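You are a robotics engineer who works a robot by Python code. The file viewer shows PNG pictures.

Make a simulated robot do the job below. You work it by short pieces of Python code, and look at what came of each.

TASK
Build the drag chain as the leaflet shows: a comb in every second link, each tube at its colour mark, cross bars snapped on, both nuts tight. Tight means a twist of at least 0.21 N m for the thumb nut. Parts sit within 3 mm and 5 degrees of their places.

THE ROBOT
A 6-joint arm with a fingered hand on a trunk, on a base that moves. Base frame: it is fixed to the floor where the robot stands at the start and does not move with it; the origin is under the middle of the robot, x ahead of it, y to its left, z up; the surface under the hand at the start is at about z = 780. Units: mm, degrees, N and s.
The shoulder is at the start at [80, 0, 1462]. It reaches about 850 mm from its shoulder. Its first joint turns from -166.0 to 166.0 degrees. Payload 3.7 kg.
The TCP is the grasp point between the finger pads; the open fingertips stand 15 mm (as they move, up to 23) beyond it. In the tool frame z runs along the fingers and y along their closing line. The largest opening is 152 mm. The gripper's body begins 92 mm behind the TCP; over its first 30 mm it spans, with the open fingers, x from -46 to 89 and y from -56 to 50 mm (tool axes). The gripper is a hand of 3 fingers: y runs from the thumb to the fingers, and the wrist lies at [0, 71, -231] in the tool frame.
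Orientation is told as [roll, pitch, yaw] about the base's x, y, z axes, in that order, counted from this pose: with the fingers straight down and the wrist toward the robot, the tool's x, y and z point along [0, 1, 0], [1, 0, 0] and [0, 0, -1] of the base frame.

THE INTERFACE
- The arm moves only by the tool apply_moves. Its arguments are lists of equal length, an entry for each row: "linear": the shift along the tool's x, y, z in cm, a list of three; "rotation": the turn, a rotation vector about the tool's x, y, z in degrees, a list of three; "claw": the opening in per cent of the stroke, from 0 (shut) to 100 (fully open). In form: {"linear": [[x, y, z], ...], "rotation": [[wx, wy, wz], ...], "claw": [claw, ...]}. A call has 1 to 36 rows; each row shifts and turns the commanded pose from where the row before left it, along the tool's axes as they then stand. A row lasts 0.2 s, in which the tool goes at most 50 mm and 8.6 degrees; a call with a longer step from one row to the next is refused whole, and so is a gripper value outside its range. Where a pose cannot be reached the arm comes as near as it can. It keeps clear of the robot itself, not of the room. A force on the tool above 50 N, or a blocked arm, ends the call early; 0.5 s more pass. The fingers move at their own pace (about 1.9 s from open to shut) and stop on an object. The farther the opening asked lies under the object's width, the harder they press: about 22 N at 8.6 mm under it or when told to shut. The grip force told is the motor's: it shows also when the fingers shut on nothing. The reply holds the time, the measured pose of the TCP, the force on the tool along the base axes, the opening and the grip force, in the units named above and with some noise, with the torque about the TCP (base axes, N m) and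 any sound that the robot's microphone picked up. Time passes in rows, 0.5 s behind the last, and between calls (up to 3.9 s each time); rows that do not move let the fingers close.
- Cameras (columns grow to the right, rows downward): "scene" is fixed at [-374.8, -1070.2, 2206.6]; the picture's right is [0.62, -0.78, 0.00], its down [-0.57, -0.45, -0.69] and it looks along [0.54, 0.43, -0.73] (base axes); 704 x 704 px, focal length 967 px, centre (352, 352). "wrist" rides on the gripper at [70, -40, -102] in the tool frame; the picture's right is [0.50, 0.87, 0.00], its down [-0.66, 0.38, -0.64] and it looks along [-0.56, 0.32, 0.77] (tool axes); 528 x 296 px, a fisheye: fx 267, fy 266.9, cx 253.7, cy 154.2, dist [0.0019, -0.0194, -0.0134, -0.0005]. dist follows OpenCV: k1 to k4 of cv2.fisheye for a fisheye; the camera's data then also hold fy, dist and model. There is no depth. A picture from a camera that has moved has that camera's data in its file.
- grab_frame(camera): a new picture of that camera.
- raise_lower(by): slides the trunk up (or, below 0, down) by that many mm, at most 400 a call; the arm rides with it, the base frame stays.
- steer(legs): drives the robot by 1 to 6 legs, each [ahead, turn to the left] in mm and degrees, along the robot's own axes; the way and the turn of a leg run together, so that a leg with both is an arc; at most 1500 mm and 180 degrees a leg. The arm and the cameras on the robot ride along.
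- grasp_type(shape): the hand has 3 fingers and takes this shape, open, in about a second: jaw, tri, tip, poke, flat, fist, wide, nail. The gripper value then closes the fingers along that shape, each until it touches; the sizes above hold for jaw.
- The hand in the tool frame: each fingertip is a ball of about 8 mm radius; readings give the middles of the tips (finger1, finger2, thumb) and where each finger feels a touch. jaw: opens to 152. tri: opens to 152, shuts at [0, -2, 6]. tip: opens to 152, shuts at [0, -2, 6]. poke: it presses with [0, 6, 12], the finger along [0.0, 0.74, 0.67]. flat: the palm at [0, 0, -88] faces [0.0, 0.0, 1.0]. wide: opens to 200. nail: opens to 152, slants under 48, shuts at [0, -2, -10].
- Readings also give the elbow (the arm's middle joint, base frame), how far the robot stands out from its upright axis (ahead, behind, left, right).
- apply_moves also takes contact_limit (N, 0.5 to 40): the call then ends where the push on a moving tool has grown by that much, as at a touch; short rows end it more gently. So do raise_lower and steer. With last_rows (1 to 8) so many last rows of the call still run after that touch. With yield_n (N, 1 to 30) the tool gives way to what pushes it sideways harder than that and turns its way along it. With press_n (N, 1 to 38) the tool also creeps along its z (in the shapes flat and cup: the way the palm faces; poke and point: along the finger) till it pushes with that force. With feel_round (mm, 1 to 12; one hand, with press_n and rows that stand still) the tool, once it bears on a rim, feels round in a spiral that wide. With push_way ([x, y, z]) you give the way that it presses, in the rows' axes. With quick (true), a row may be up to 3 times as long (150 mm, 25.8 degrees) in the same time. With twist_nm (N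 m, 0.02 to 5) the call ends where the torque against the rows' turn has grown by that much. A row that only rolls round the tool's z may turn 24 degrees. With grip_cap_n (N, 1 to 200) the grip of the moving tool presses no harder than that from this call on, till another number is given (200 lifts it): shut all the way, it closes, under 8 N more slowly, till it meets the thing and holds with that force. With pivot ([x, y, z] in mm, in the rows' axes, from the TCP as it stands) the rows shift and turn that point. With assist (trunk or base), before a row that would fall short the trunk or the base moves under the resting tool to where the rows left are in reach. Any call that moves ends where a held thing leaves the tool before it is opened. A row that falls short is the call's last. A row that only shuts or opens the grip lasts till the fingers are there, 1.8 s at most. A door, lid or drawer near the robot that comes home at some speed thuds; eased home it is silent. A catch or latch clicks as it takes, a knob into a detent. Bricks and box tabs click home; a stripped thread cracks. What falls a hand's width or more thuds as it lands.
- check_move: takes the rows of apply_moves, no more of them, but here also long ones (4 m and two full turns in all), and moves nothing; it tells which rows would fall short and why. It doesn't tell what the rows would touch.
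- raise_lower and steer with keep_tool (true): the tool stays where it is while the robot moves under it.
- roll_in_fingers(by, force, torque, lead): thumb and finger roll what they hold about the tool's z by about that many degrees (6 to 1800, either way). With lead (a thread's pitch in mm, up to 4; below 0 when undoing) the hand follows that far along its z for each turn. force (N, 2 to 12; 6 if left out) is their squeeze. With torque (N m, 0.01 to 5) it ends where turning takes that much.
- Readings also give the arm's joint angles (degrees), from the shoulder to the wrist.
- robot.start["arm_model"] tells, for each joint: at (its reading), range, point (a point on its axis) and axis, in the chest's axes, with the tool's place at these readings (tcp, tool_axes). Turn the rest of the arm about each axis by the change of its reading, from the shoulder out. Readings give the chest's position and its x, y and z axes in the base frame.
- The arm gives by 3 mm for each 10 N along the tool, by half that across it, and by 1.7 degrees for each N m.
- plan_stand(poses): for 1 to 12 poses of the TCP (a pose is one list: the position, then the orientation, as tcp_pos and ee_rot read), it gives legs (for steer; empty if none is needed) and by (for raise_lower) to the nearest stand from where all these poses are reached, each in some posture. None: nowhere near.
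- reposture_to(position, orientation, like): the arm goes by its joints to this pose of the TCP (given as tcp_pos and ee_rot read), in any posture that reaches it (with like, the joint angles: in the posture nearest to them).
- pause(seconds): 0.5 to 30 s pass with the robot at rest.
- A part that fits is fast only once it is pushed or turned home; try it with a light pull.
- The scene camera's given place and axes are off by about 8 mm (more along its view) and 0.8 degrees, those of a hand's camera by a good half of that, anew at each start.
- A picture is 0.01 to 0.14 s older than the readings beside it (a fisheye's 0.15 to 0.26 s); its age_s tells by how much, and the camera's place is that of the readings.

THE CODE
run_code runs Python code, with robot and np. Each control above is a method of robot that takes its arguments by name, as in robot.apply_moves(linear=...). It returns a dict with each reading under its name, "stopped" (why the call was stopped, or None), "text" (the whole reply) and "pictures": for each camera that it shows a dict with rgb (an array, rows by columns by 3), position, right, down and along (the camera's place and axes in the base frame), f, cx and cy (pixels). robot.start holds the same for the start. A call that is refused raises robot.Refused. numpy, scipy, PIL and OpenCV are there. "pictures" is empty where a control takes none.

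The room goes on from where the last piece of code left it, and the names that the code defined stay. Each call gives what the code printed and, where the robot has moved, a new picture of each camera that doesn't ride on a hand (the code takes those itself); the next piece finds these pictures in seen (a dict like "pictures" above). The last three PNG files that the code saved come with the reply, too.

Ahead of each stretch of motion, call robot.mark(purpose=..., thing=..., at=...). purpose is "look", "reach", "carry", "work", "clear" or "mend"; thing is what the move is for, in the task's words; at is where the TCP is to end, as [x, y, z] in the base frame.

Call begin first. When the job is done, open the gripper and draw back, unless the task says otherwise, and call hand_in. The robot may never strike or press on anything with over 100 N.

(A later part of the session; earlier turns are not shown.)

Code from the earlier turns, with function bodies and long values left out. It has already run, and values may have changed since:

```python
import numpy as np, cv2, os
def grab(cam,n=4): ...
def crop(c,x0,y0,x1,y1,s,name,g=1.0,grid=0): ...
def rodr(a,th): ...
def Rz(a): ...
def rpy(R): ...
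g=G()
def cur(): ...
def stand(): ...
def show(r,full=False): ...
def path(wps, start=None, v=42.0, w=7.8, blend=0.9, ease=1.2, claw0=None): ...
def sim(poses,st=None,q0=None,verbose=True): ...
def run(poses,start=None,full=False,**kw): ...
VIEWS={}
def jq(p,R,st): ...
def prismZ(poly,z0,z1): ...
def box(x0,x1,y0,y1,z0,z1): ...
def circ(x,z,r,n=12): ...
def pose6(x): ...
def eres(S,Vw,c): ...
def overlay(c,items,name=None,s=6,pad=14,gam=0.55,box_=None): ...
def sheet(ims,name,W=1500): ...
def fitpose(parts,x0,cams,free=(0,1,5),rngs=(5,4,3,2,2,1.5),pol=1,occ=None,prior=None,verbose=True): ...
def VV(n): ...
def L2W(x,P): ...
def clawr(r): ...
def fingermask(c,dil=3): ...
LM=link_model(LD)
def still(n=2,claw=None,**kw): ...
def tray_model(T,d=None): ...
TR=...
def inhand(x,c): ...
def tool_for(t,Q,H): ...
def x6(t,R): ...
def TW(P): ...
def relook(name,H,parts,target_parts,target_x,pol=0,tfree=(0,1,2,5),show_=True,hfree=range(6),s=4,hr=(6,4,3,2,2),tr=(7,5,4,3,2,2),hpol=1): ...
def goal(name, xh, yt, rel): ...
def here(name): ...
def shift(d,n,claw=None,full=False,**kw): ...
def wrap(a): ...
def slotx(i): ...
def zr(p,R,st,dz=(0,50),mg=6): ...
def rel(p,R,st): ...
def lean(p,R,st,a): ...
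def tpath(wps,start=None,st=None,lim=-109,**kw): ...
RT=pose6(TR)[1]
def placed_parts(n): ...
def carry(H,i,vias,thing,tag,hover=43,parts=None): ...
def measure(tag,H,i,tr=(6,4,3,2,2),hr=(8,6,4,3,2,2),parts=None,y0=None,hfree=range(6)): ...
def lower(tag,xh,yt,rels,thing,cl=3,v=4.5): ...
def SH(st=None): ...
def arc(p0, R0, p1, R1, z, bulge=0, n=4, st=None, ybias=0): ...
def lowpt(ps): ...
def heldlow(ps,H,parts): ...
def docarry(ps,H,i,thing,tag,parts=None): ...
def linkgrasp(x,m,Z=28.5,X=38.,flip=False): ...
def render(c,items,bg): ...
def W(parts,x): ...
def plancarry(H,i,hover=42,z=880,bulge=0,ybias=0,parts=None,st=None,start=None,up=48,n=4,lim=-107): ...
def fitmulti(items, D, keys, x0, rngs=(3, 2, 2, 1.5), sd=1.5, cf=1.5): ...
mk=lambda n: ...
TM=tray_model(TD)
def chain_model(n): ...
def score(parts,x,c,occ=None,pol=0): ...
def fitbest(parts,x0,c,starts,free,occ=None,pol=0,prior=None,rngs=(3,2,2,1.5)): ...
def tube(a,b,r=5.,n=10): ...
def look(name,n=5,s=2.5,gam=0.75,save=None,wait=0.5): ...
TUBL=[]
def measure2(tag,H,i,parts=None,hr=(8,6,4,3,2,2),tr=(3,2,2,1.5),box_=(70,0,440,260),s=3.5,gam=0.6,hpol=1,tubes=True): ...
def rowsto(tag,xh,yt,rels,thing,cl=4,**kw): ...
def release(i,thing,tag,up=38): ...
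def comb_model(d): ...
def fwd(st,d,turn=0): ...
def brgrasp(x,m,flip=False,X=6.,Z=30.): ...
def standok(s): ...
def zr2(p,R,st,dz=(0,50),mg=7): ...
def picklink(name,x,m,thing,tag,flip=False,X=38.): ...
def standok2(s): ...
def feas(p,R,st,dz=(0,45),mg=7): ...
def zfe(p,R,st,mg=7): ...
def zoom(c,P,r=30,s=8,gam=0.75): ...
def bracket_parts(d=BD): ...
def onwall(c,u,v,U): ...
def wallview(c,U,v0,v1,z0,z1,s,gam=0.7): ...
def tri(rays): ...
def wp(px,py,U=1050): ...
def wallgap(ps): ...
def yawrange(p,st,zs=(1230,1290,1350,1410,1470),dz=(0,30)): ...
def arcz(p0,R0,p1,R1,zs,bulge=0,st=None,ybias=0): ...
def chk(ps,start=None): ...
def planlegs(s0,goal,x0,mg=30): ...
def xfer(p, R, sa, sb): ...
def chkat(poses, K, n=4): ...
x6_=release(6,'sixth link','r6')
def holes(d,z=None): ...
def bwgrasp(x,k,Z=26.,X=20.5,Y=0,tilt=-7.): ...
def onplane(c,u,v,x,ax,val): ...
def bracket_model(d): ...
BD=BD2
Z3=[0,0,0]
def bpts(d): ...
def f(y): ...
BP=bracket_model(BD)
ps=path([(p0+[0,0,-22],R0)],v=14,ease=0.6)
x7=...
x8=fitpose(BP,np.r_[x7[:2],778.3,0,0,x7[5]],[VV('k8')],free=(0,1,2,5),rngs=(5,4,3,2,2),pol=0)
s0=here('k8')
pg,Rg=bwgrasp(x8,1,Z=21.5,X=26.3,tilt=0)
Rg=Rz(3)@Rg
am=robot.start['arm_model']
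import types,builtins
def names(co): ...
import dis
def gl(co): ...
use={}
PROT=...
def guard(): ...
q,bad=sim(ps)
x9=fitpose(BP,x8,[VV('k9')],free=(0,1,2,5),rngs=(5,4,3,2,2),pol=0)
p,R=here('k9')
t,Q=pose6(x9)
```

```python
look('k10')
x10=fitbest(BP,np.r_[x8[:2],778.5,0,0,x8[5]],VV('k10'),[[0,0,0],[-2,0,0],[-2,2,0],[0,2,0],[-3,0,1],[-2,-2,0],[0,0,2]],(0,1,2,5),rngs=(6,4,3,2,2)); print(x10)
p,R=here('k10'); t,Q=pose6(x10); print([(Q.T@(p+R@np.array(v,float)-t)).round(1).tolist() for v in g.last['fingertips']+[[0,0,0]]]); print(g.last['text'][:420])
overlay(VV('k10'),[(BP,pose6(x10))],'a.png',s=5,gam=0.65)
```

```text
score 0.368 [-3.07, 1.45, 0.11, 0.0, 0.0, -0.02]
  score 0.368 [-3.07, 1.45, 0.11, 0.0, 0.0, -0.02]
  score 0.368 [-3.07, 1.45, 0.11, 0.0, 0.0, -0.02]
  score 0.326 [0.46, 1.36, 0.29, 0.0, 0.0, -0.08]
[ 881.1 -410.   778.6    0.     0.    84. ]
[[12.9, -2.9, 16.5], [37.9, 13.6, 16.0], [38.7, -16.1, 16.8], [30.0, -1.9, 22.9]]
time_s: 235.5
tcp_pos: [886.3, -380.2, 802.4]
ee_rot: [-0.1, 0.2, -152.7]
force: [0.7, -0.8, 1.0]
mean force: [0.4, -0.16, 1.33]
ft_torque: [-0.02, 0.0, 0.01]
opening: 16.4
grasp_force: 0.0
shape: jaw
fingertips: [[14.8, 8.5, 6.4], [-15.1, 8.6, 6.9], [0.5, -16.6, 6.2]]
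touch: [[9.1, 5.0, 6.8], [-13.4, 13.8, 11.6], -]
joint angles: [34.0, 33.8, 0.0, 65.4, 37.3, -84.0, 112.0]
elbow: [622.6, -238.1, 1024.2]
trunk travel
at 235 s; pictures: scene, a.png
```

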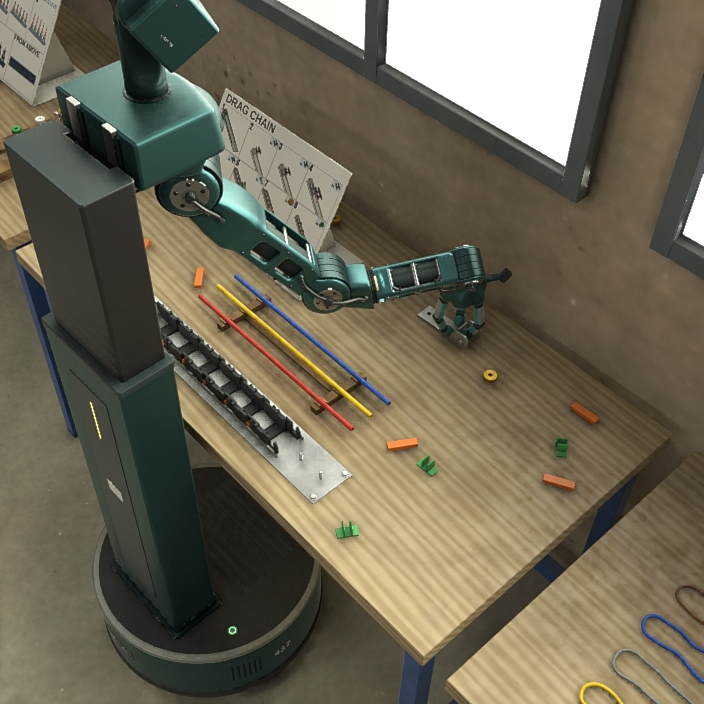

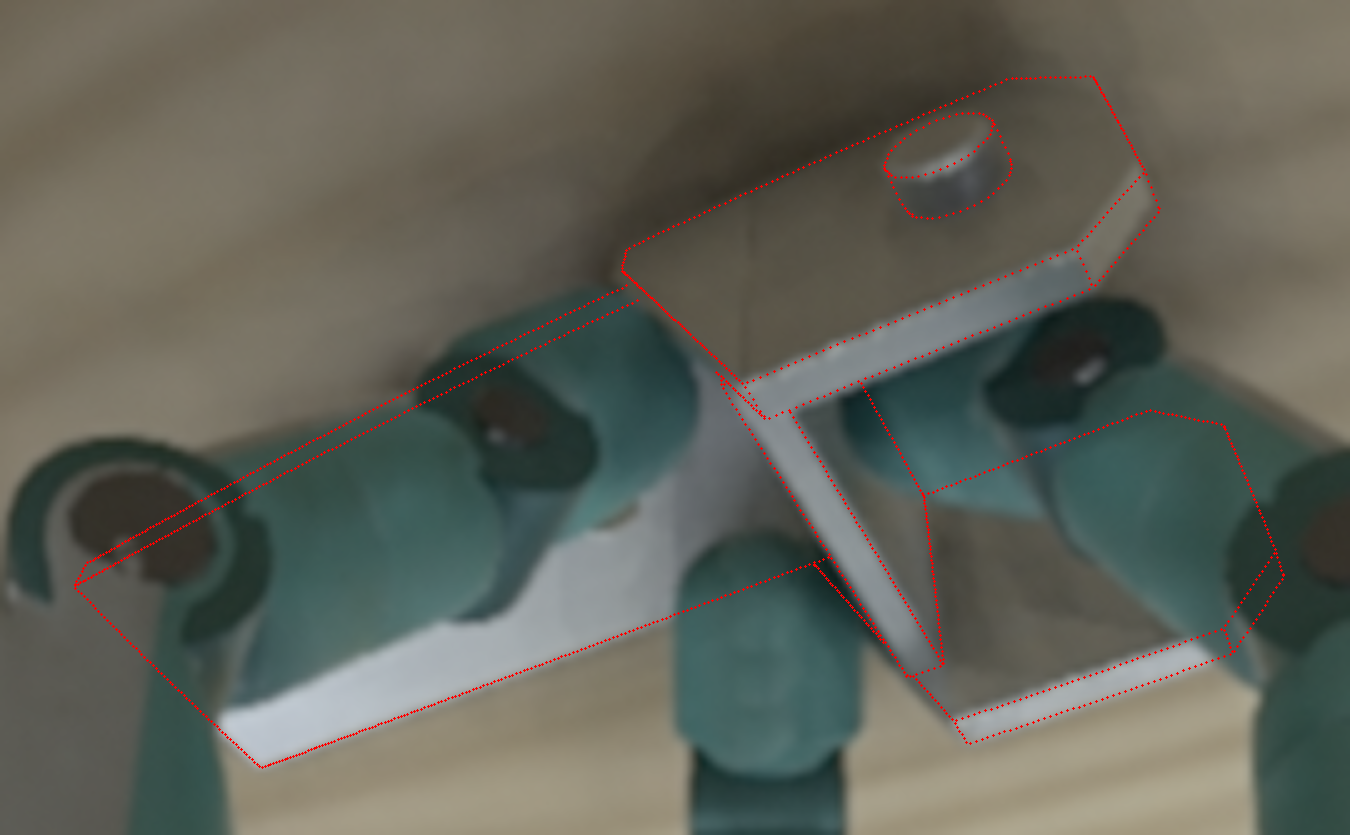

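```python
p0,R0=cur(); dn=lambda d:(R0.T@np.array([0,0,d/10.])).tolist(); back=(R0.T@(Q@np.array([-0.2,0.05,0]))).tolist()
r=robot.apply_moves(linear=[dn(3.5),back,Z3,Z3],rotation=[Z3]*4,claw=[11,6,0,0],grip_cap_n=2.); g.claw=0; show(r)
r=shift([0,0,-6],4,contact_limit=9,grip_cap_n=2.); look('k11')
x11=fitbest(BP,x10,VV('k11'),[[0,0,0],[2,0,0],[2,2,0],[0,-2,0],[4,0,1]],(0,1,2,5),rngs=(6,4,3,2,2)); print(x11)
p,R=here('k11'); t,Q=pose6(x11); print([(Q.T@(p+R@np.array(v,float)-t)).round(1).tolist() for v in g.last['fingertips']+[[0,0,0]]]); print(g.last['text'][:330])
overlay(VV('k11'),[(BP,pose6(x11))],'a.png',s=5,gam=0.65)
```

```text
STOP: None time_s 241.8 | tcp_pos [884.0, -381.0, 805.7] | ee_rot [-0.1, 0.2, -152.6] | force [0.5, -0.9, 0.1] | ft_torque [0.01, 0.0, -0.04] | opening 11.3 | grasp_force 2.4 | fingertips [[12.5, 7.4, 5.8], [-10.5, 5.4, 4.9], [0.1, -11.9, 4.8]] | joint angles [34.2, 33.9, 0.0, 66.0, 37.3, -84.7, 112.3] | chest position [382.8, -79.2, 1288.3]
   > mean force: [-0.22, -0.54, -0.04]
   > touch: [[5.4, 2.8, 6.3], [-2.4, 9.8, 5.1], -]
   > joints allow a turn about the tool's z of: [50.0, -60.0]
STOP: None time_s 242.8 | tcp_pos [886.5, -381.1, 800.8] | ee_rot [0.1, 0.2, -152.9] | force [0.4, 1.0, 4.8] | ft_torque [0.03, 0.01, -0.03] | opening 11.4 | grasp_force 2.3 | fingertips [[12.5, 7.4, 5.8], [-9.2, 5.3, 4.7], [0.1, -11.9, 4.8]] | joint angles [34.2, 34.0, 0.0, 64.6, 37.4, -83.6, 111.5] | chest position [382.4, -78.6, 1288.4]
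   > touch: [[5.9, 3.9, 6.6], [-9.9, 13.3, 2.9], [0.0, -13.3, 14.3]]
   > joints allow a turn about the tool's z of: [50.0, -50.0]
  score 0.339 [0.81, -0.2, -0.08, 0.0, 0.0, -0.08]
  score 0.339 [0.81, -0.2, -0.08, 0.0, 0.0, -0.08]
  score 0.339 [0.81, -0.2, -0.08, 0.0, 0.0, -0.08]
  score 0.339 [0.81, -0.2, -0.08, 0.0, 0.0, -0.08]
[ 881.4 -409.2  778.5    0.     0.    83.9]
[[12.3, -2.5, 15.6], [31.5, 7.7, 16.7], [33.2, -11.7, 16.7], [26.8, -1.7, 21.4]]
time_s: 243.4
tcp_pos: [886.5, -381.1, 800.8]
ee_rot: [0.1, 0.2, -152.9]
force: [1.1, 0.2, 3.5]
mean force: [0.16, 0.67, 3.77]
ft_torque: [0.01, 0.0, -0.07]
opening: 11.4
grasp_force: 2.2
shape: jaw
fingertips: [[12.5, 7.4, 5.8], [-9.2, 5.3, 4.7], [0.1, -11.9, 4.8]]
touch: [[5.2, 3.3, 5.4], [-10.4, 13.8, 3.3], [-0.6, -12.5, 15.4
at 243 s; pictures: scene, a.png
```

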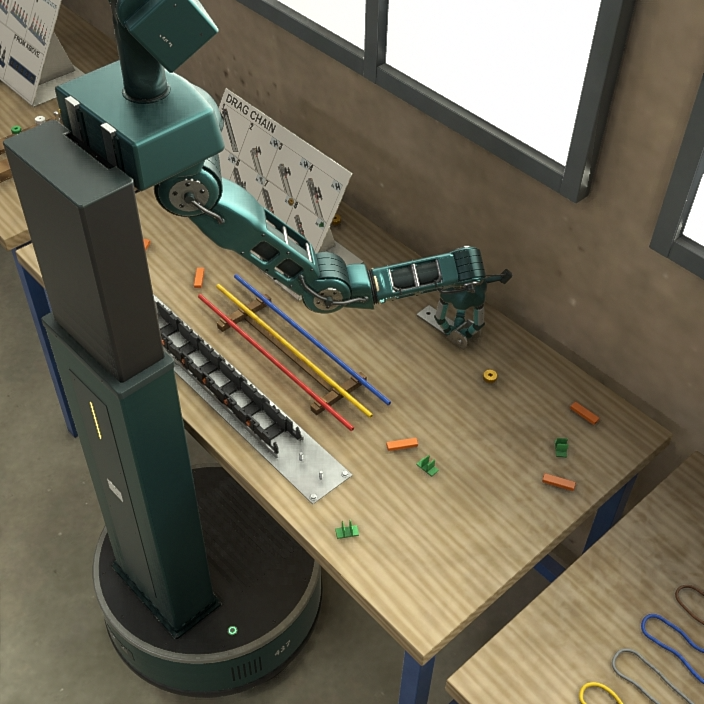

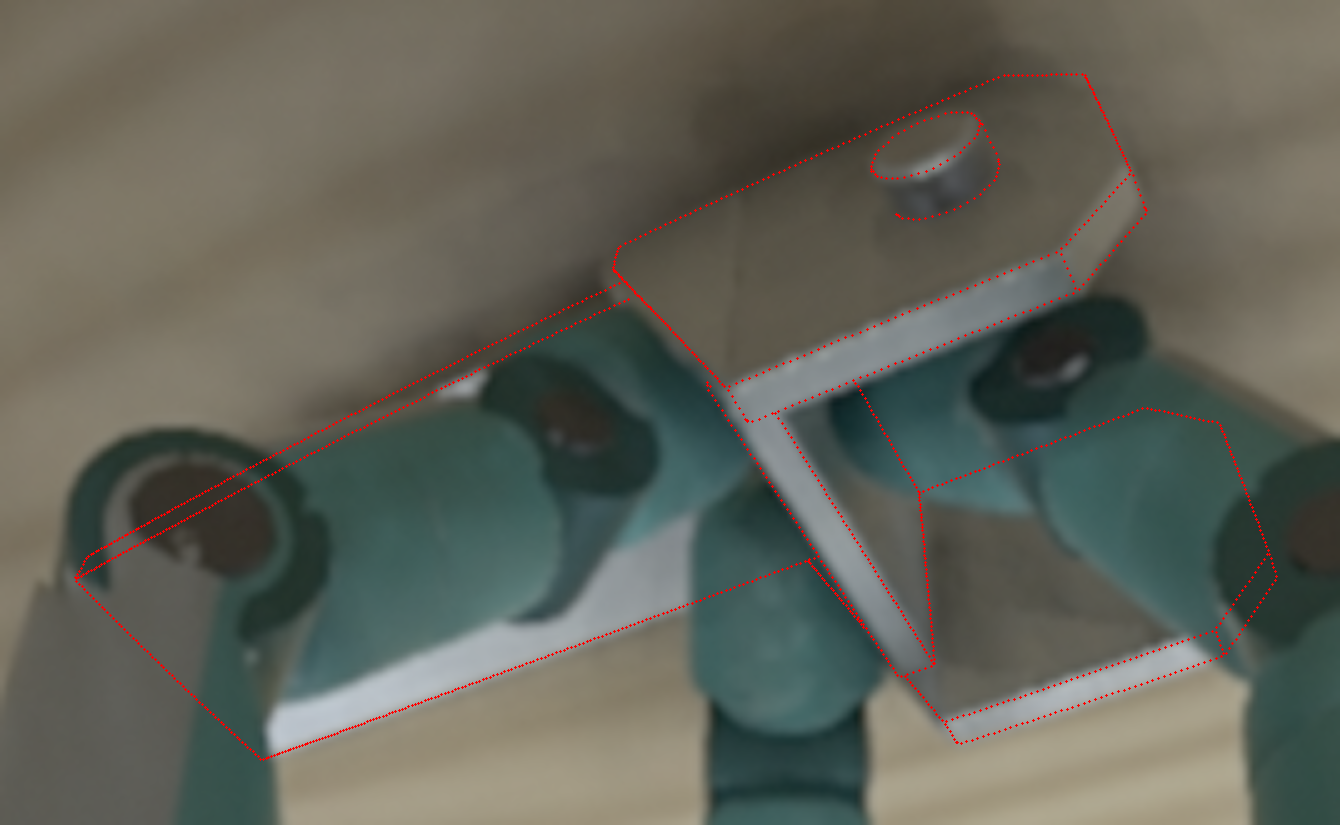

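```python
p0,R0=cur()
r=robot.apply_moves(linear=[dn(1.9),Z3,Z3,Z3],rotation=[Z3]*4,claw=[0]*4,grip_cap_n=200.); show(r)
Hb=inhand(x11,VIEWS['k11']); p0,R0=cur()
robot.mark(purpose='carry',thing='end bracket',at=tool_for(TW([420,0,0]),RT,Hb)[0].round(1).tolist())
r=run(path([(p0+[0,0,36],R0)],v=12)); look('k12')
def fitheld(tag,H,parts,piv,pits=(0,4,8),yaws=(-4,0,3),pol=0):
    c=VV(tag); p,R=here(tag); ta,Qa=p+R@H[0],R@H[1]; res=[]; piv=np.array(piv,float)
    for pit in pits:
        for yw in yaws:
            for dx in (0,2):
                Q=Qa@Rz(yw)@rodr(np.array([0,1.,0]),np.radians(pit)); t=ta+Qa@(piv+[dx,0,0])-Q@piv
                y=fitpose(parts,x6(t,Q),[c],free=range(6),rngs=(5,4,3,2),pol=pol,verbose=False); res.append((score(parts,y,c,None,pol),y))
    res.sort(key=lambda r:-r[0])
    for s,y in res[:3]: print('%.3f'%s,y.round(1))
    return res[0][1]
x12=fitheld('k12',Hb,BP,[22,0,20]); p,R=here('k12'); t,Q=pose6(x12); print([(Q.T@(p+R@np.array(v,float)-t)).round(1).tolist() for v in g.last['fingertips']+[[0,0,0]]])
overlay(VV('k12'),[(BP,pose6(x12))],'a.png',s=5,gam=0.65)
```

```text
STOP: None time_s 244.3 | tcp_pos [883.8, -381.9, 798.9] | ee_rot [0.0, 0.1, -152.9] | force [0.5, 1.1, -0.6] | ft_torque [-0.03, 0.02, -0.03] | opening 9.9 | grasp_force 22.2 | fingertips [[10.0, 6.2, 4.3], [-6.1, 4.0, 3.2], [0.4, -5.7, 3.1]] | joint angles [34.2, 34.0, 0.0, 64.6, 37.4, -83.6, 111.5] | chest position [383.0, -79.1, 1288.2]
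   > mean force: [0.22, -0.02, -0.36]
   > touch: [[6.4, 2.9, 5.0], [-2.0, 3.4, 3.6], [0.9, -2.5, 2.6]]
   > joints allow a turn about the tool's z of: [50.0, -50.0]
STOP: None time_s 245.8 | tcp_pos [882.8, -381.8, 835.8] | ee_rot [0.0, 0.1, -152.7] | force [-0.5, 0.2, -3.5] | ft_torque [-0.1, 0.02, 0.05] | opening 8.8 | grasp_force 22.1 | fingertips [[10.0, 6.2, 4.3], [-6.0, 3.4, 3.0], [0.7, -7.7, 3.0]] | joint angles [34.3, 34.3, 0.0, 72.1, 37.1, -89.9, 116.1] | chest position [383.2, -79.3, 1288.3]
   > touch: [[6.4, 2.2, 4.8], [-1.5, 3.0, 3.5], [0.3, -3.3, 3.0]]
   > joints allow a turn about the tool's z of: [50.0, -70.0]
0.262 [ 880.8 -409.2  816.4    0.6    4.    86.1]
0.261 [ 880.8 -409.2  816.4    0.6    4.    86.1]
0.261 [ 880.7 -409.2  816.4    0.6    4.    86.1]
[[14.2, -1.5, 16.0], [29.2, 4.4, 18.3], [29.2, -8.5, 18.4], [25.6, -1.5, 21.1]]
at 246 s; pictures: scene, a.png
```

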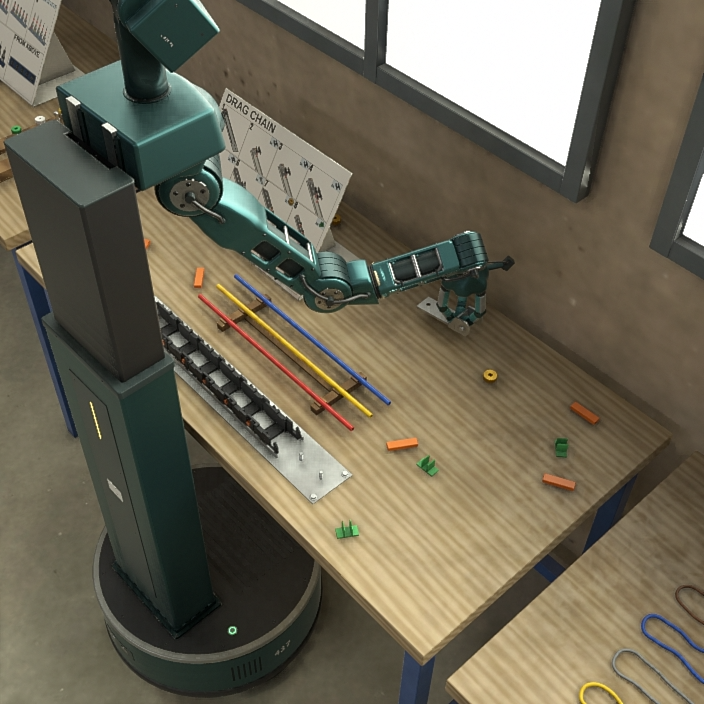

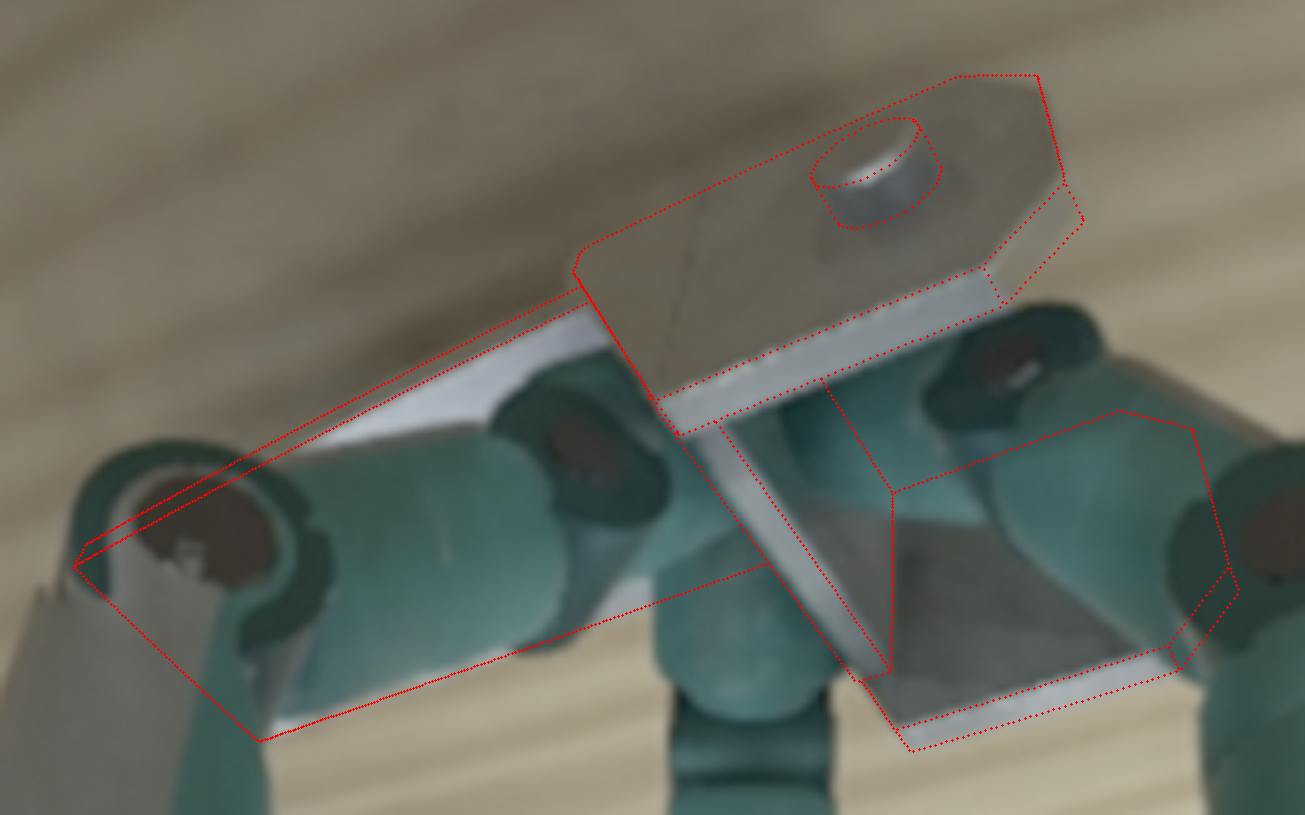

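```python
guard(); Hb=inhand(x12,VIEWS['k12'])
st=stand(); up=1476-st[3]; st2=st[:3]+(1476.,); p0,R0=cur(); p1=p0+[0,0,up]
def brpose(dx,dy,dz,pit=0,yaw=0,rol=0,fr=None):
    t,Q=pose6(fr if fr is not None else slotx(7)); tr,Qr=pose6([dx,dy,dz,rol,pit,yaw]); Qn=Q@Qr
    # turn about the pin's axis
    return t+Q@(tr+[0,0,18])-Qn@[0,0,18],Qn
ph,Rh=tool_for(*brpose(1,1,44,-6),Hb); print(ph,rpy(Rh),jq(ph,Rh,st2),jq(ph-[0,0,44],Rh,st2))
for bul,yb,zs in [(0,0,[960,900,868,862,862]),(20,0,[950,890,862,860,860]),(0,-0.15,[950,890,862,860,860]),(0,0.2,[930,875,862,860,860]),(40,-0.15,[950,890,862,860,860]),(-20,0,[950,890,862,860,860])]:
    ps=tpath(arcz(p1,R0,ph,Rh,zs,bul,ybias=yb,st=st2)+[(ph+[0,0,6],Rh),(ph,Rh)],start=(p1,R0),st=st2,lim=-109,w=7,v=35); q,bad=sim(ps,st=st2); print('   ',min(heldlow(ps,Hb,BP)),'wall',wallgap(ps))
```

```text
[ 433.3 -317.4  850.3] [-8.1  5.9 21.4] ([66, -20, 102, -47, -74, -82], 41) ([66, -17, 90, -49, -68, -75], 47)
lean max 22
rows 29 margin 6 maxdq 9 leaflet 260 armlow 1049 end [66.0, -20.0, 102.0, -47.0, -74.0, -82.0]  
    820 wall 35.27147618058609
lean max 18
rows 28 margin 4 maxdq 13 leaflet 260 armlow 1049 end [66.0, -20.0, 102.0, -47.0, -74.0, -82.0]  
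    818 wall 34.63345568916873
lean max 20
rows 28 margin 6 maxdq 10 leaflet 260 armlow 1049 end [66.0, -20.0, 102.0, -47.0, -74.0, -82.0]  
    812 wall 36.88261049107291
lean max 19
rows 28 margin 6 maxdq 11 leaflet 259 armlow 1049 end [66.0, -20.0, 102.0, -47.0, -74.0, -82.0]  
    817 wall 34.12816520265767
lean max 16
rows 28 margin 5 maxdq 37 leaflet 262 armlow 1049 end [66.0, -20.0, 102.0, -47.0, -74.0, -82.0] BAD [(7, 'far'), (8, 'far'), (9, 'far'), (10, 'far')]
    821 wall 34.89939177927363
lean max 22
rows 28 margin 7 maxdq 10 leaflet 259 armlow 1049 end [66.0, -20.0, 102.0, -47.0, -74.0, -82.0]  
    813 wall 36.315962926426096
at 246 s; pictures: none, as the robot has not moved
```

```python
ph,Rh=tool_for(*brpose(1,1,45,-5),Hb)
ps=tpath(arcz(p1,R0,ph,Rh,[955,897,880,877,870],12,ybias=0.1,st=st2)+[(ph+[0,0,6],Rh),(ph,Rh)],start=(p1,R0),st=st2,lim=-109,w=6.5,v=32); q,bad=sim(ps,st=st2); hl=heldlow(ps,Hb,BP); print(hl,'wall',wallgap(ps)); assert not bad and min(hl)>=824
robot.mark(purpose='carry',thing='end bracket',at=(ph-[0,0,45]).round(1).tolist())
r=show(robot.raise_lower(by=float(up)))
ps=tpath(arcz(*cur(),ph,Rh,[955,897,880,877,870],12,ybias=0.1)+[(ph+[0,0,6],Rh),(ph,Rh)],lim=-109,w=6.5,v=32); q,bad=sim(ps); assert not bad; chk(ps)
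r=run(ps+[ps[-1]]); look('m1')
xh=fitheld('m1',Hb,BP,[22,0,20],pits=(-2,0,3),yaws=(-2,0,2))
def target7(tag,xh,n=6):
    c=VV(tag); held=W(BP,xh); o=np.array([420.,0,0]); CM=[v-np.array([421.4,0,0]) for v in TM]+[v-o for v in TUBL]
    return c,held,CM
c=VV('m1'); held=W(BP,xh)
x6l=fitbest(LM,x6_,c,[[0,0,0],[1.5,0,0],[-1.5,0,0],[0,1.5,0],[0,-1.5,0]],(0,1,2,5),occ=held,prior=[2,2,1,1,1,0.3])
overlay(c,[(BP,pose6(xh)),(LM,pose6(x6l),held),(TM,pose6(TR),held+W(LM,x6l))],'a.png',s=3,box_=(0,0,528,296),gam=0.7)
tl,Ql=pose6(x6l); t,Q=pose6(xh); print('pin vs slot',(Ql.T@(t+Q@[0,0,18]-tl)-[69.9,0,18]).round(2),x6(t,Ql.T@Q)[3:].round(2))
```

```text
lean max 24
rows 31 margin 5 maxdq 9 leaflet 260 armlow 1050 end [67.0, -20.0, 102.0, -46.0, -75.0, -84.0]  
[990, 976, 962, 948, 935, 921, 908, 893, 877, 861, 847, 837, 832, 830, 829, 830, 833, 837, 842, 847, 849, 847, 847, 847, 847, 847, 844, 842, 838, 831, 827] wall 33.84370147251252
STOP: None time_s 249.1 | tcp_pos [883.7, -381.1, 1023.9] | ee_rot [0.0, 0.1, -152.7] | force [0.5, -0.3, -3.7] | ft_torque [-0.06, 0.03, 0.01] | opening 8.7 | grasp_force 21.9 | fingertips [[10.0, 6.2, 4.3], [-6.0, 3.4, 3.0], [-0.1, -5.9, 3.0]] | joint angles [34.2, 34.3, 0.0, 71.9, 37.1, -89.7, 116.0] | chest position [384.0, -79.4, 1477.1]
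   > touch: [[5.9, 2.5, 5.2], [-1.3, 3.2, 2.7], [0.9, -3.4, 3.3]]
lean max 23
rows 31 margin 5 maxdq 9 leaflet 259 armlow 1051 end [67.0, -20.0, 101.0, -46.0, -74.0, -84.0]  
every row is in reach
fingertips at the last pose, as now bent (base frame): [[434.0, -306.0, 846.0], [437.0, -321.0, 850.0], [427.0, -319.0, 850.0]]
STOP: None time_s 255.9 | tcp_pos [434.5, -315.9, 853.3] | ee_rot [-7.2, 5.4, 21.0] | force [0.4, -0.7, -3.3] | ft_torque [0.08, 0.02, 0.01] | opening 9.6 | grasp_force 21.9 | fingertips [[10.0, 6.2, 4.3], [-6.0, 3.4, 3.0], [-0.1, -5.9, 3.0]] | joint angles [66.2, -19.8, 0.0, 101.8, -46.4, -75.1, -83.1] | chest position [382.8, -80.1, 1478.0]
   > touch: [[5.8, 3.9, 4.4], [-2.3, 1.5, 2.5], [1.5, -3.2, 2.1]]
   > joints allow a turn about the tool's z of: [80.0, -50.0]
0.432 [ 439.7 -292.2  828.9   -0.6   -4.7  -99.6]
0.432 [ 439.7 -292.2  828.9   -0.6   -4.7  -99.6]
0.432 [ 439.7 -292.2  828.9   -0.6   -4.7  -99.6]
  score 0.469 [0.55, -0.1, 0.63, -0.0, -0.0, -0.27]
  score 0.469 [0.55, -0.1, 0.63, -0.0, -0.0, -0.27]
  score 0.469 [0.55, -0.1, 0.63, -0.0, -0.0, -0.27]
  score 0.469 [0.55, -0.1, 0.63, -0.0, -0.0, -0.27]
pin vs slot [-2.9  1.3 46.6] [-0.7 -4.7 -0.1]
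at 256 s; pictures: scene, a.png
```

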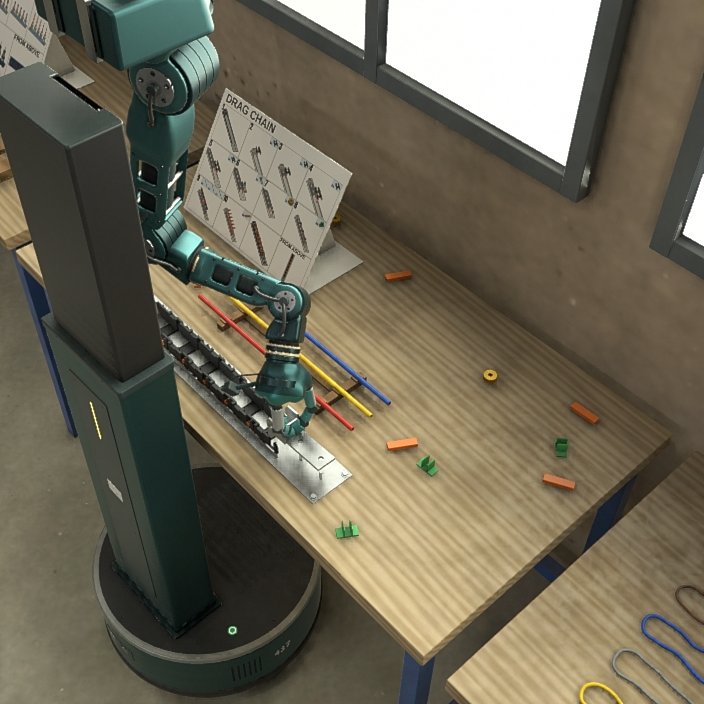

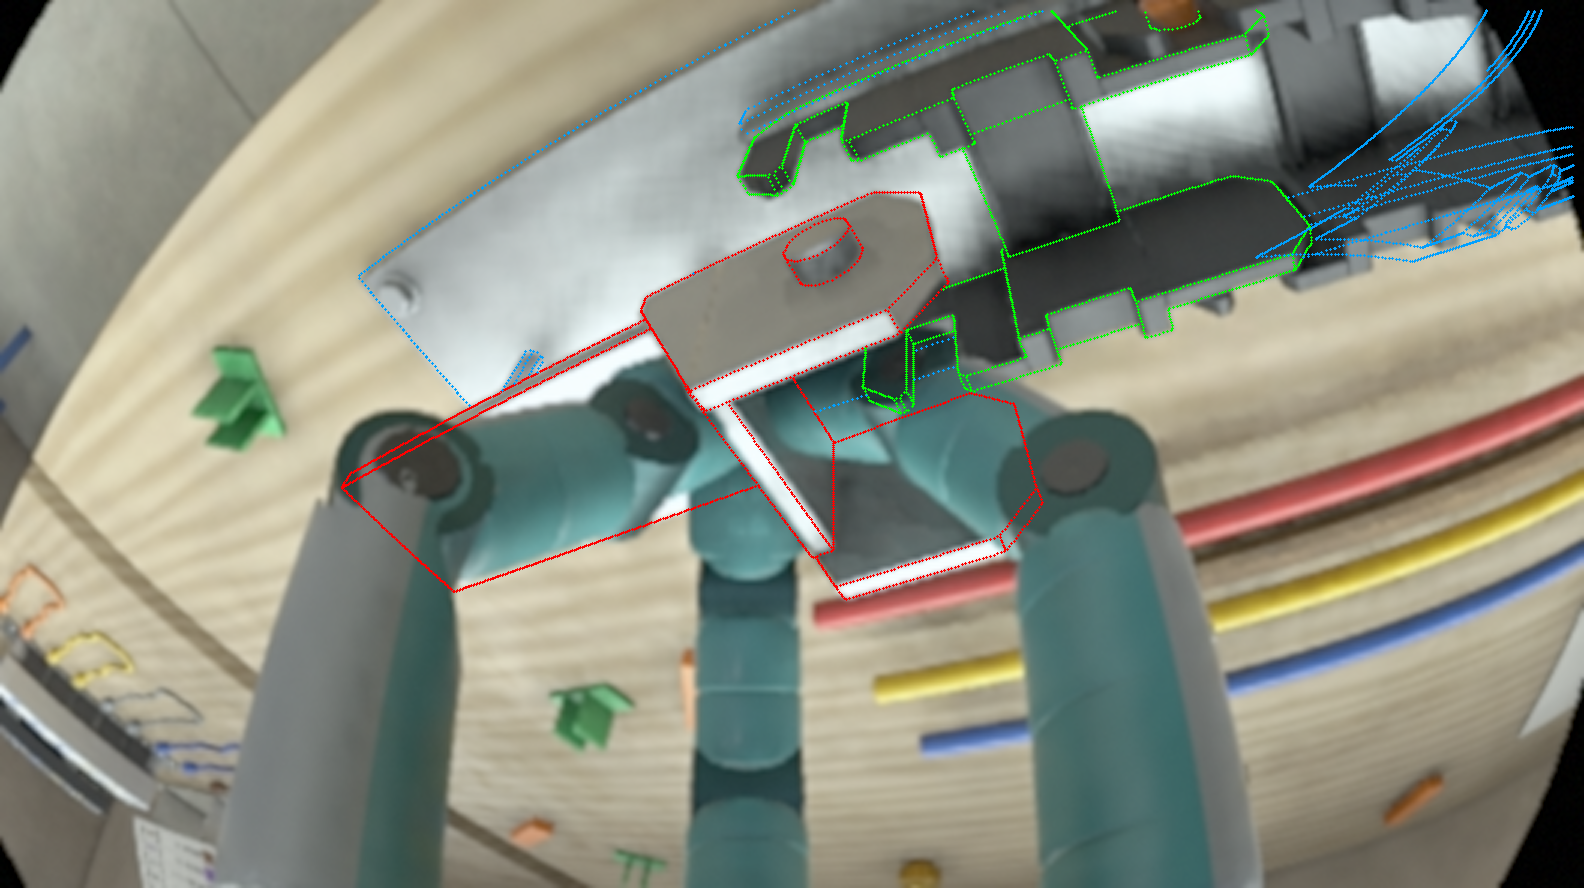

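```python
F7=x6(tl+Ql@[69.9,0,0],Ql)
# tray features that stay put, in the frame of link 6's slot as it lies now
TE=dict(x1=557.8-421.4,yn=-47.4,yf=47.4,r1=438.3-421.4,s2=105.9,s1=50.,sx=124.,sy=-37.)
def trayend(d):
    out=[box(-160,d['x1'],d['yn'],d['yf'],-0.05,0)]+[box(-160,d['r1'],*sorted((s*30.2,s*32.7)),0,9.5) for s in (1,-1)]
    return out+[prismZ(circ(d[k],0,3.1),0,18.3) for k in ('s1','s2')]
c['mask']=fingermask(c)
occ=held+W(LM,x6l)+W(LM,x6(tl+Ql@[-70.5,0,0],Ql))
y=fitpose(trayend(TE),F7,[c],free=(0,1,5),rngs=(3,2,2,1.5),pol=0,occ=occ); ty,Qy=pose6(y); t7,Q7=pose6(F7)
TOFF=(Qy.T@(t7-ty),Qy.T@Q7); print('F7 in tray fit',x6(*TOFF).round(2))
def brgo(tag,xh,fr,rels,cl=3,purpose='carry',**kw):
    H=inhand(xh,VIEWS[tag]); s0=here(tag); ps=[tool_for(*brpose(*r,fr=fr),H)+(g.claw,) for r in rels]; q,bad=sim(ps,verbose=False); assert not bad
    robot.mark(purpose=purpose,thing='end bracket',at=tool_for(*brpose(-2.7,0,0,fr=fr),H)[0].round(1).tolist())
    return run(ps,start=s0,contact_limit=cl,**kw)
def brmeas(tag,H,x6p,name='a.png'):
    look(tag); c=VV(tag); xh=fitheld(tag,H,BP,[22,0,20],pits=(-3,0,2),yaws=(-1.5,0,1.5)); held=W(BP,xh)
    xl=fitpose(LM,x6p,[c],free=(0,1,2,5),rngs=(5,4,3,2,2,1.5),pol=0,occ=held,prior=[3,3,1.5,1,1,0.4]); tl,Ql=pose6(xl)
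    occ=held+W(LM,xl)+W(LM,x6(tl+Ql@[-70,0,0],Ql)); y0=F7.copy(); y0[2]=xl[2]
    y=fitpose(trayend(TE),y0,[c],free=(0,1,5),rngs=(5,4,3,2,2,1.5),pol=0,occ=occ); ty,Qy=pose6(y); fr=x6(ty+Qy@TOFF[0],Qy@TOFF[1]); tf,Qf=pose6(fr); t,Q=pose6(xh)
    print('pin',(Qf.T@(t+Q@[0,0,18]-tf)-[0,0,18]).round(2),'rpy',x6(t,Qf.T@Q)[3:].round(2),'slot',(Qf.T@(tl+Ql@[69.9,0,0]-tf)).round(2),'\nhole1',(Qf.T@(t+Q@[BD['h1'],0,0]-tf)-[50,0,0]).round(2),'hole2',(Qf.T@(t+Q@[BD['h2'],0,0]-tf)-[105.9,0,0]).round(2))
    overlay(c,[(BP,pose6(xh),W(LM,xl)),(LM,pose6(xl),held),(trayend(TE),pose6(y),occ)],name,s=4,box_=(70,0,450,230),gam=0.7)
    return xh,xl,fr
Hb=inhand(xh,VIEWS['m1'])
r=brgo('m1',xh,F7,[[-1.5,0.6,43,-5.5],[-0.2,0,39.5,-6],[-0.2,0,37,-6],[-0.2,0.5,35.6,-6],[-0.2,0.3,34.6,-6],[-0.2,-0.4,33.4,-6],[-0.2,0,31,-6],[-0.2,0,27,-6],[-0.2,0,23,-6],[-0.2,0,20,-6]],cl=3)
xh,xl,fr=brmeas('m2',Hb,x6l)
```

```text
fit [439.33, -294.08, 782.23, 0.09, -0.04, -99.38] n 477 med 0.22 in 0.74
F7 in tray fit [-0.4 -1.   0.  -0.  -0.  -0.1]
STOP: None time_s 258.7 | tcp_pos [432.0, -318.2, 825.7] | ee_rot [-8.7, 5.6, 21.1] | force [0.1, -0.4, -1.9] | ft_torque [0.07, -0.03, 0.0] | opening 9.7 | grasp_force 21.8 | fingertips [[10.0, 6.2, 4.3], [-6.0, 3.4, 3.0], [-0.1, -5.9, 3.0]] | joint angles [67.4, -19.0, 0.0, 95.1, -48.1, -69.2, -78.3] | chest position [383.0, -80.0, 1478.0]
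   > touch: [[6.4, 3.2, 4.5], [-1.8, 3.4, 3.1], [0.7, -2.8, 2.8]]
   > joints allow a turn about the tool's z of: [280.0, -50.0]
0.353 [ 437.2 -295.6  804.4    0.7   -4.8  -99.3]
0.351 [ 437.3 -295.6  804.4    0.7   -4.8  -99.3]
0.347 [ 437.4 -295.4  804.4    0.8   -4.1  -99.1]
fit [449.42, -224.76, 784.36, 0.09, -0.04, -99.45] n 749 med 0.43 in 0.69
fit [438.95, -294.03, 784.36, 0.09, -0.04, -99.41] n 563 med 0.29 in 0.69
pin [ 0.8 -0.6 20. ] rpy [ 0.6 -4.7  0.2] slot [ 0.3 -0.1  0.1] 
hole1 [ 4.7 -0.2 24.4] hole2 [ 4.7 -0.  29. ]
at 259 s; pictures: scene, a.png
```

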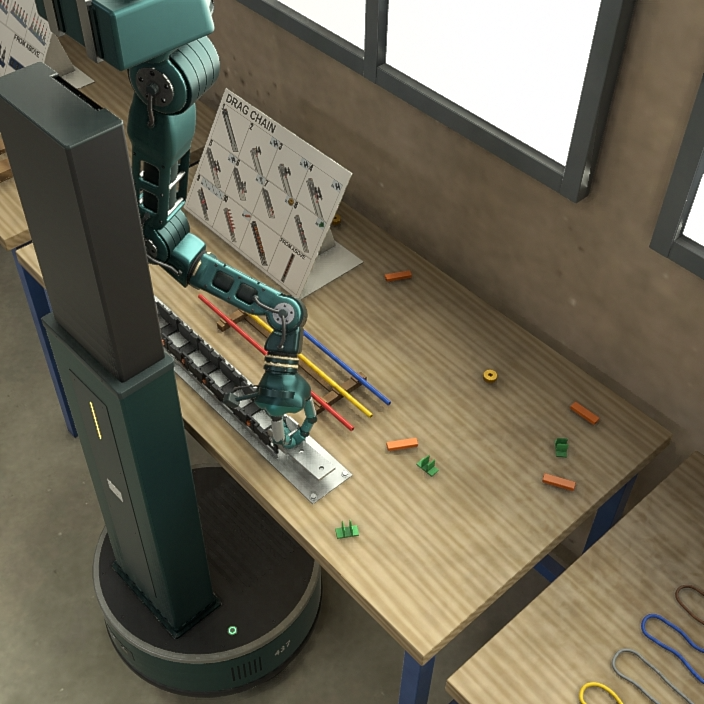

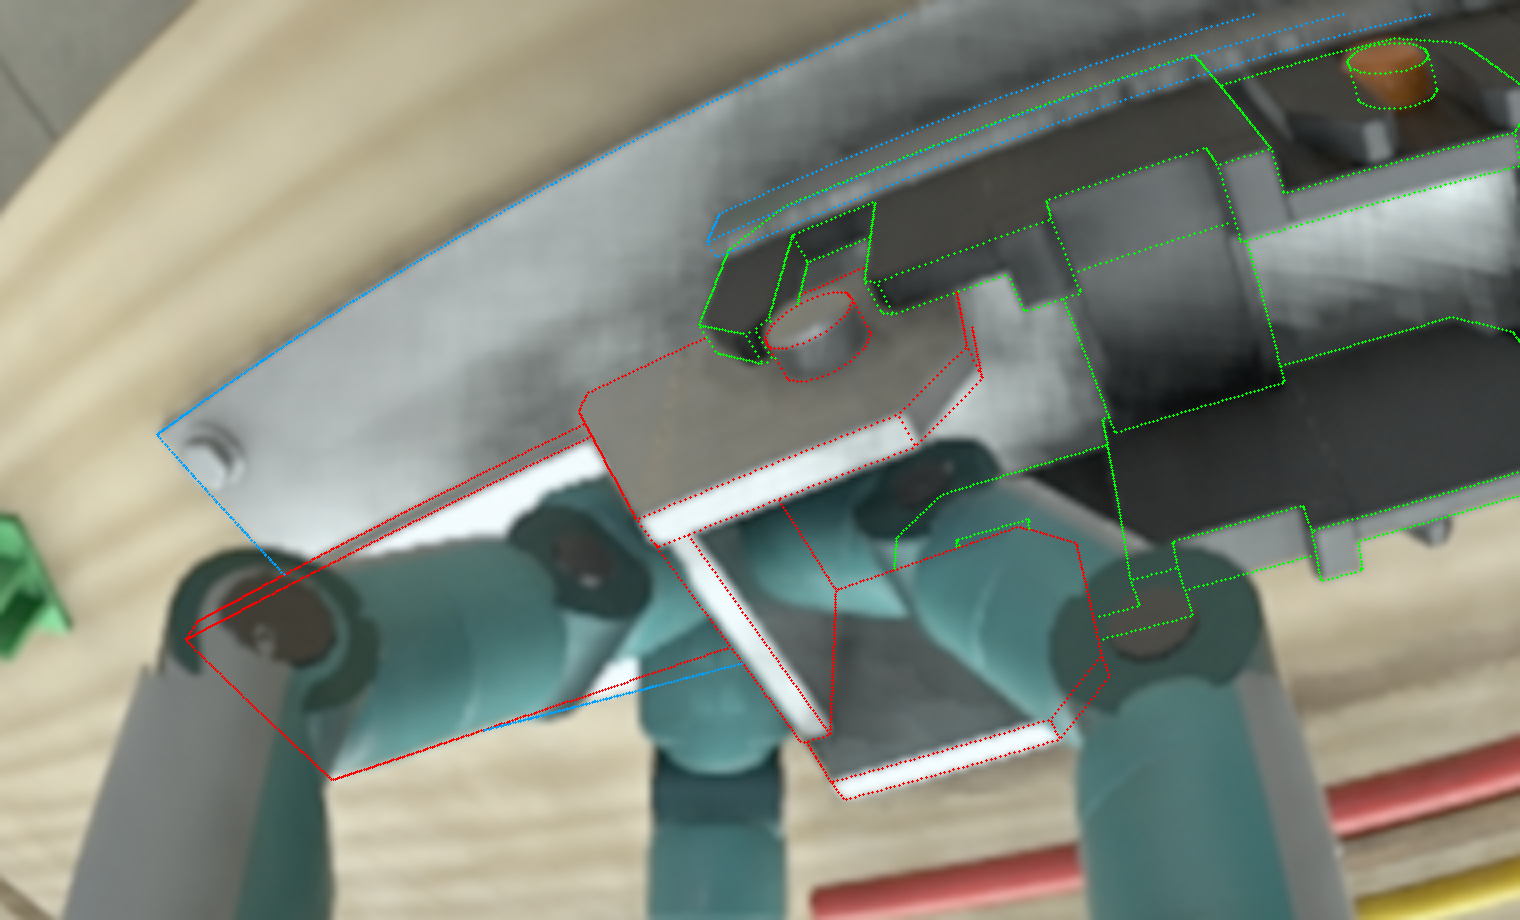

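```python
Hb=inhand(xh,VIEWS['m2'])
r=brgo('m2',xh,fr,[[0,-0.2,18.5,-5.5],[0,-0.1,16.5,-6],[0,0,14.6,-6],[-1.2,0,14.4,-6],[-2.4,0,14.4,-6],[-3.5,0,14.4,-6],[-3.6,0,14.4,-6]],cl=6)
xh,xl,fr=brmeas('m3',Hb,np.r_[xl[:2]+[0.4,2.5],xl[2:]])
```

```text
STOP: None time_s 261.0 | tcp_pos [432.6, -314.3, 820.7] | ee_rot [-9.6, 6.8, 20.9] | force [0.2, -0.8, -3.2] | ft_torque [0.06, -0.05, -0.02] | opening 9.7 | grasp_force 22.6 | fingertips [[10.0, 6.2, 4.3], [-6.0, 3.4, 3.0], [-0.1, -5.9, 3.0]] | joint angles [64.9, -19.7, 0.0, 93.7, -50.1, -69.3, -74.0] | chest position [382.7, -80.1, 1478.0]
   > touch: [[5.8, 3.1, 5.0], [-3.0, 3.0, 3.5], [1.2, -2.8, 3.3]]
   > joints allow a turn about the tool's z of: [280.0, -50.0]
0.336 [ 438.1 -289.3  797.     0.1   -2.6  -98. ]
0.335 [ 438.1 -289.3  797.     0.1   -2.6  -98. ]
0.331 [ 437.3 -290.6  797.2   -0.4   -5.9  -99. ]
fit [449.74, -220.31, 782.26, 0.09, -0.04, -99.45] n 746 med 0.45 in 0.65
fit [438.48, -293.37, 782.26, 0.09, -0.04, -99.5] n 629 med 0.35 in 0.68
pin [-4.3 -0.1 14.8] rpy [ 0.  -2.6  1.6] slot [-3.6  0.1  0.1] 
hole1 [-1.   1.5 17.2] hole2 [-0.9  3.1 19.7]
at 262 s; pictures: scene, a.png
```

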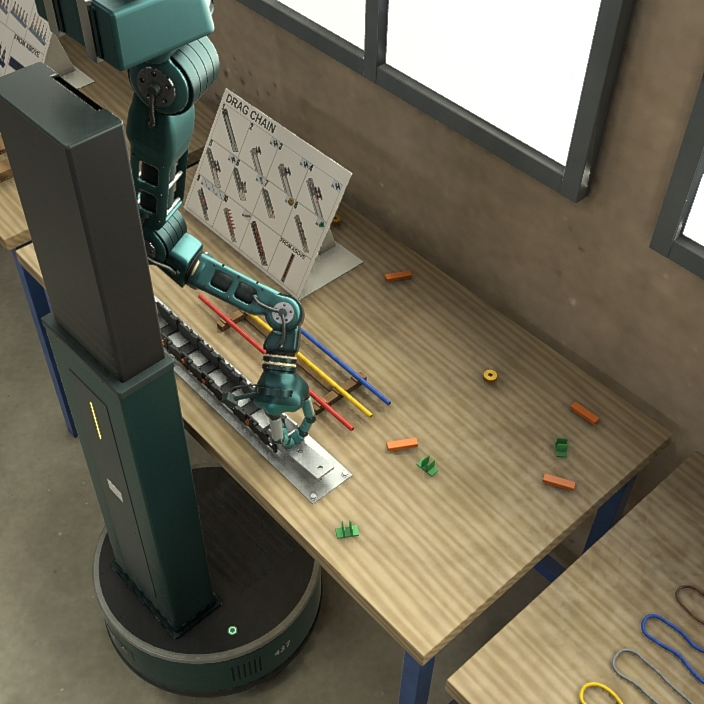

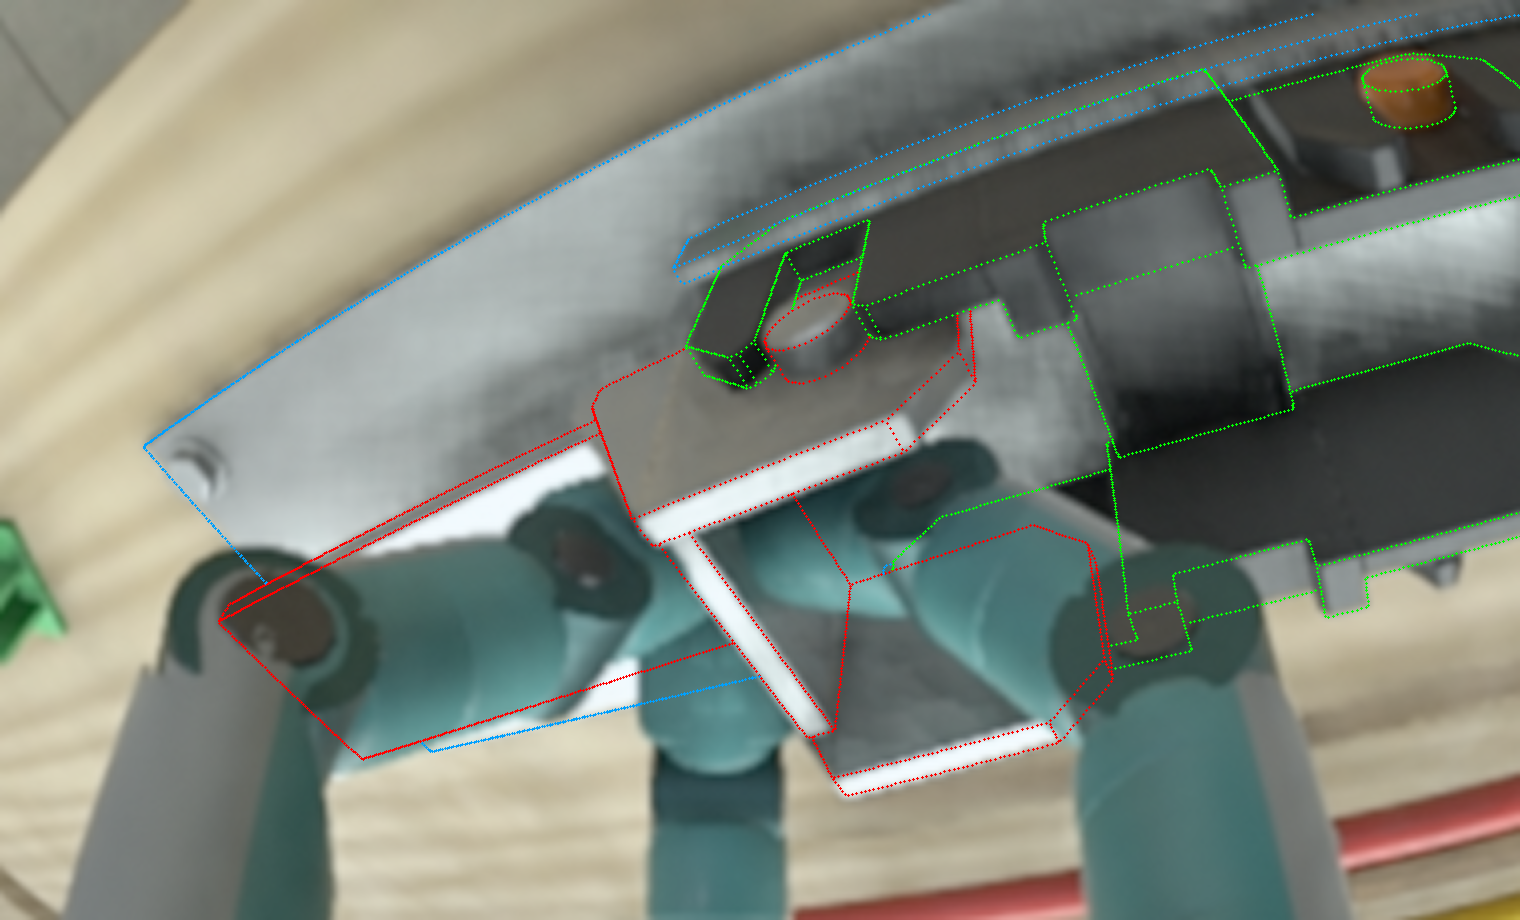

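```python
def inhand_cam(tag):
    c=dict(VV(tag)); p,R=here(tag)
    for k in ('right','down','along'): c[k]=R.T@np.array(c[k])
    c['position']=R.T@(np.array(c['position'])-p); c['mask']=fingermask(c,2); return c
def handfit(tags,parts,H,rngs=(3,2,1.5,1.5),pol=0):
    cs=[inhand_cam(k) for k in tags]; x=fitpose(parts,x6(H[0],H[1]),cs,free=range(6),rngs=rngs,pol=pol); return pose6(x)
xm1=fitheld('m1',Hb,BP,[22,0,20],pits=(0,),yaws=(0,)); H1=inhand(xm1,VIEWS['m1'])
ims=[]
for k in ('m1','m2','m3'):
    Hk=handfit([k],BP,H1); print(k,x6(H1[1].T@(Hk[0]-H1[0]),H1[1].T@Hk[1]).round(2))
    ims.append(overlay(inhand_cam(k),[(BP,H1)],None,s=5,box_=(130,55,350,210),gam=0.8))
sheet(ims[::2],'a.png',W=1200)
sc=grab('scene',6); VIEWS['S11']=sc; crop(VV('S11'),260,425,360,505,12,'b.png',g=1.3,grid=10)
p,R=here('m3'); t,Q=p+R@H1[0],R@H1[1]; tf,Qf=pose6(fr)
print('pin',(Qf.T@(t+Q@[0,0,18]-tf)-[0,0,18]).round(2),'rpy',x6(t,Qf.T@Q)[3:].round(2),'\nhole1',(Qf.T@(t+Q@[BD['h1'],0,0]-tf)-[50,0,0]).round(2),'hole2',(Qf.T@(t+Q@[BD['h2'],0,0]-tf)-[105.9,0,0]).round(2))
```

```text
0.431 [ 439.7 -292.2  828.9   -0.6   -4.6  -99.6]
0.431 [ 439.7 -292.2  828.9   -0.6   -4.6  -99.6]
fit [22.77, 15.58, 18.5, -179.53, -4.66, -149.14] n 438 med 0.42 in 0.66
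m1 [-0.2 -0.   0.1  0.   0.3  0.1]
fit [23.09, 16.31, 18.35, -178.83, -6.49, -149.43] n 437 med 0.44 in 0.66
m2 [-0.8  0.5  0.2  0.7  2.1  0.4]
fit [23.19, 16.21, 18.4, -178.93, -6.69, -149.76] n 404 med 0.41 in 0.68
m3 [-0.9  0.3  0.1  0.6  2.3  0.7]
pin [-3.9 -0.4 14.6] rpy [-0.7 -7.2  0.2] 
hole1 [ 0.6 -0.4 21.4] hole2 [ 0.3 -0.2 28.5]
at 262 s; pictures: a.png, b.png
```

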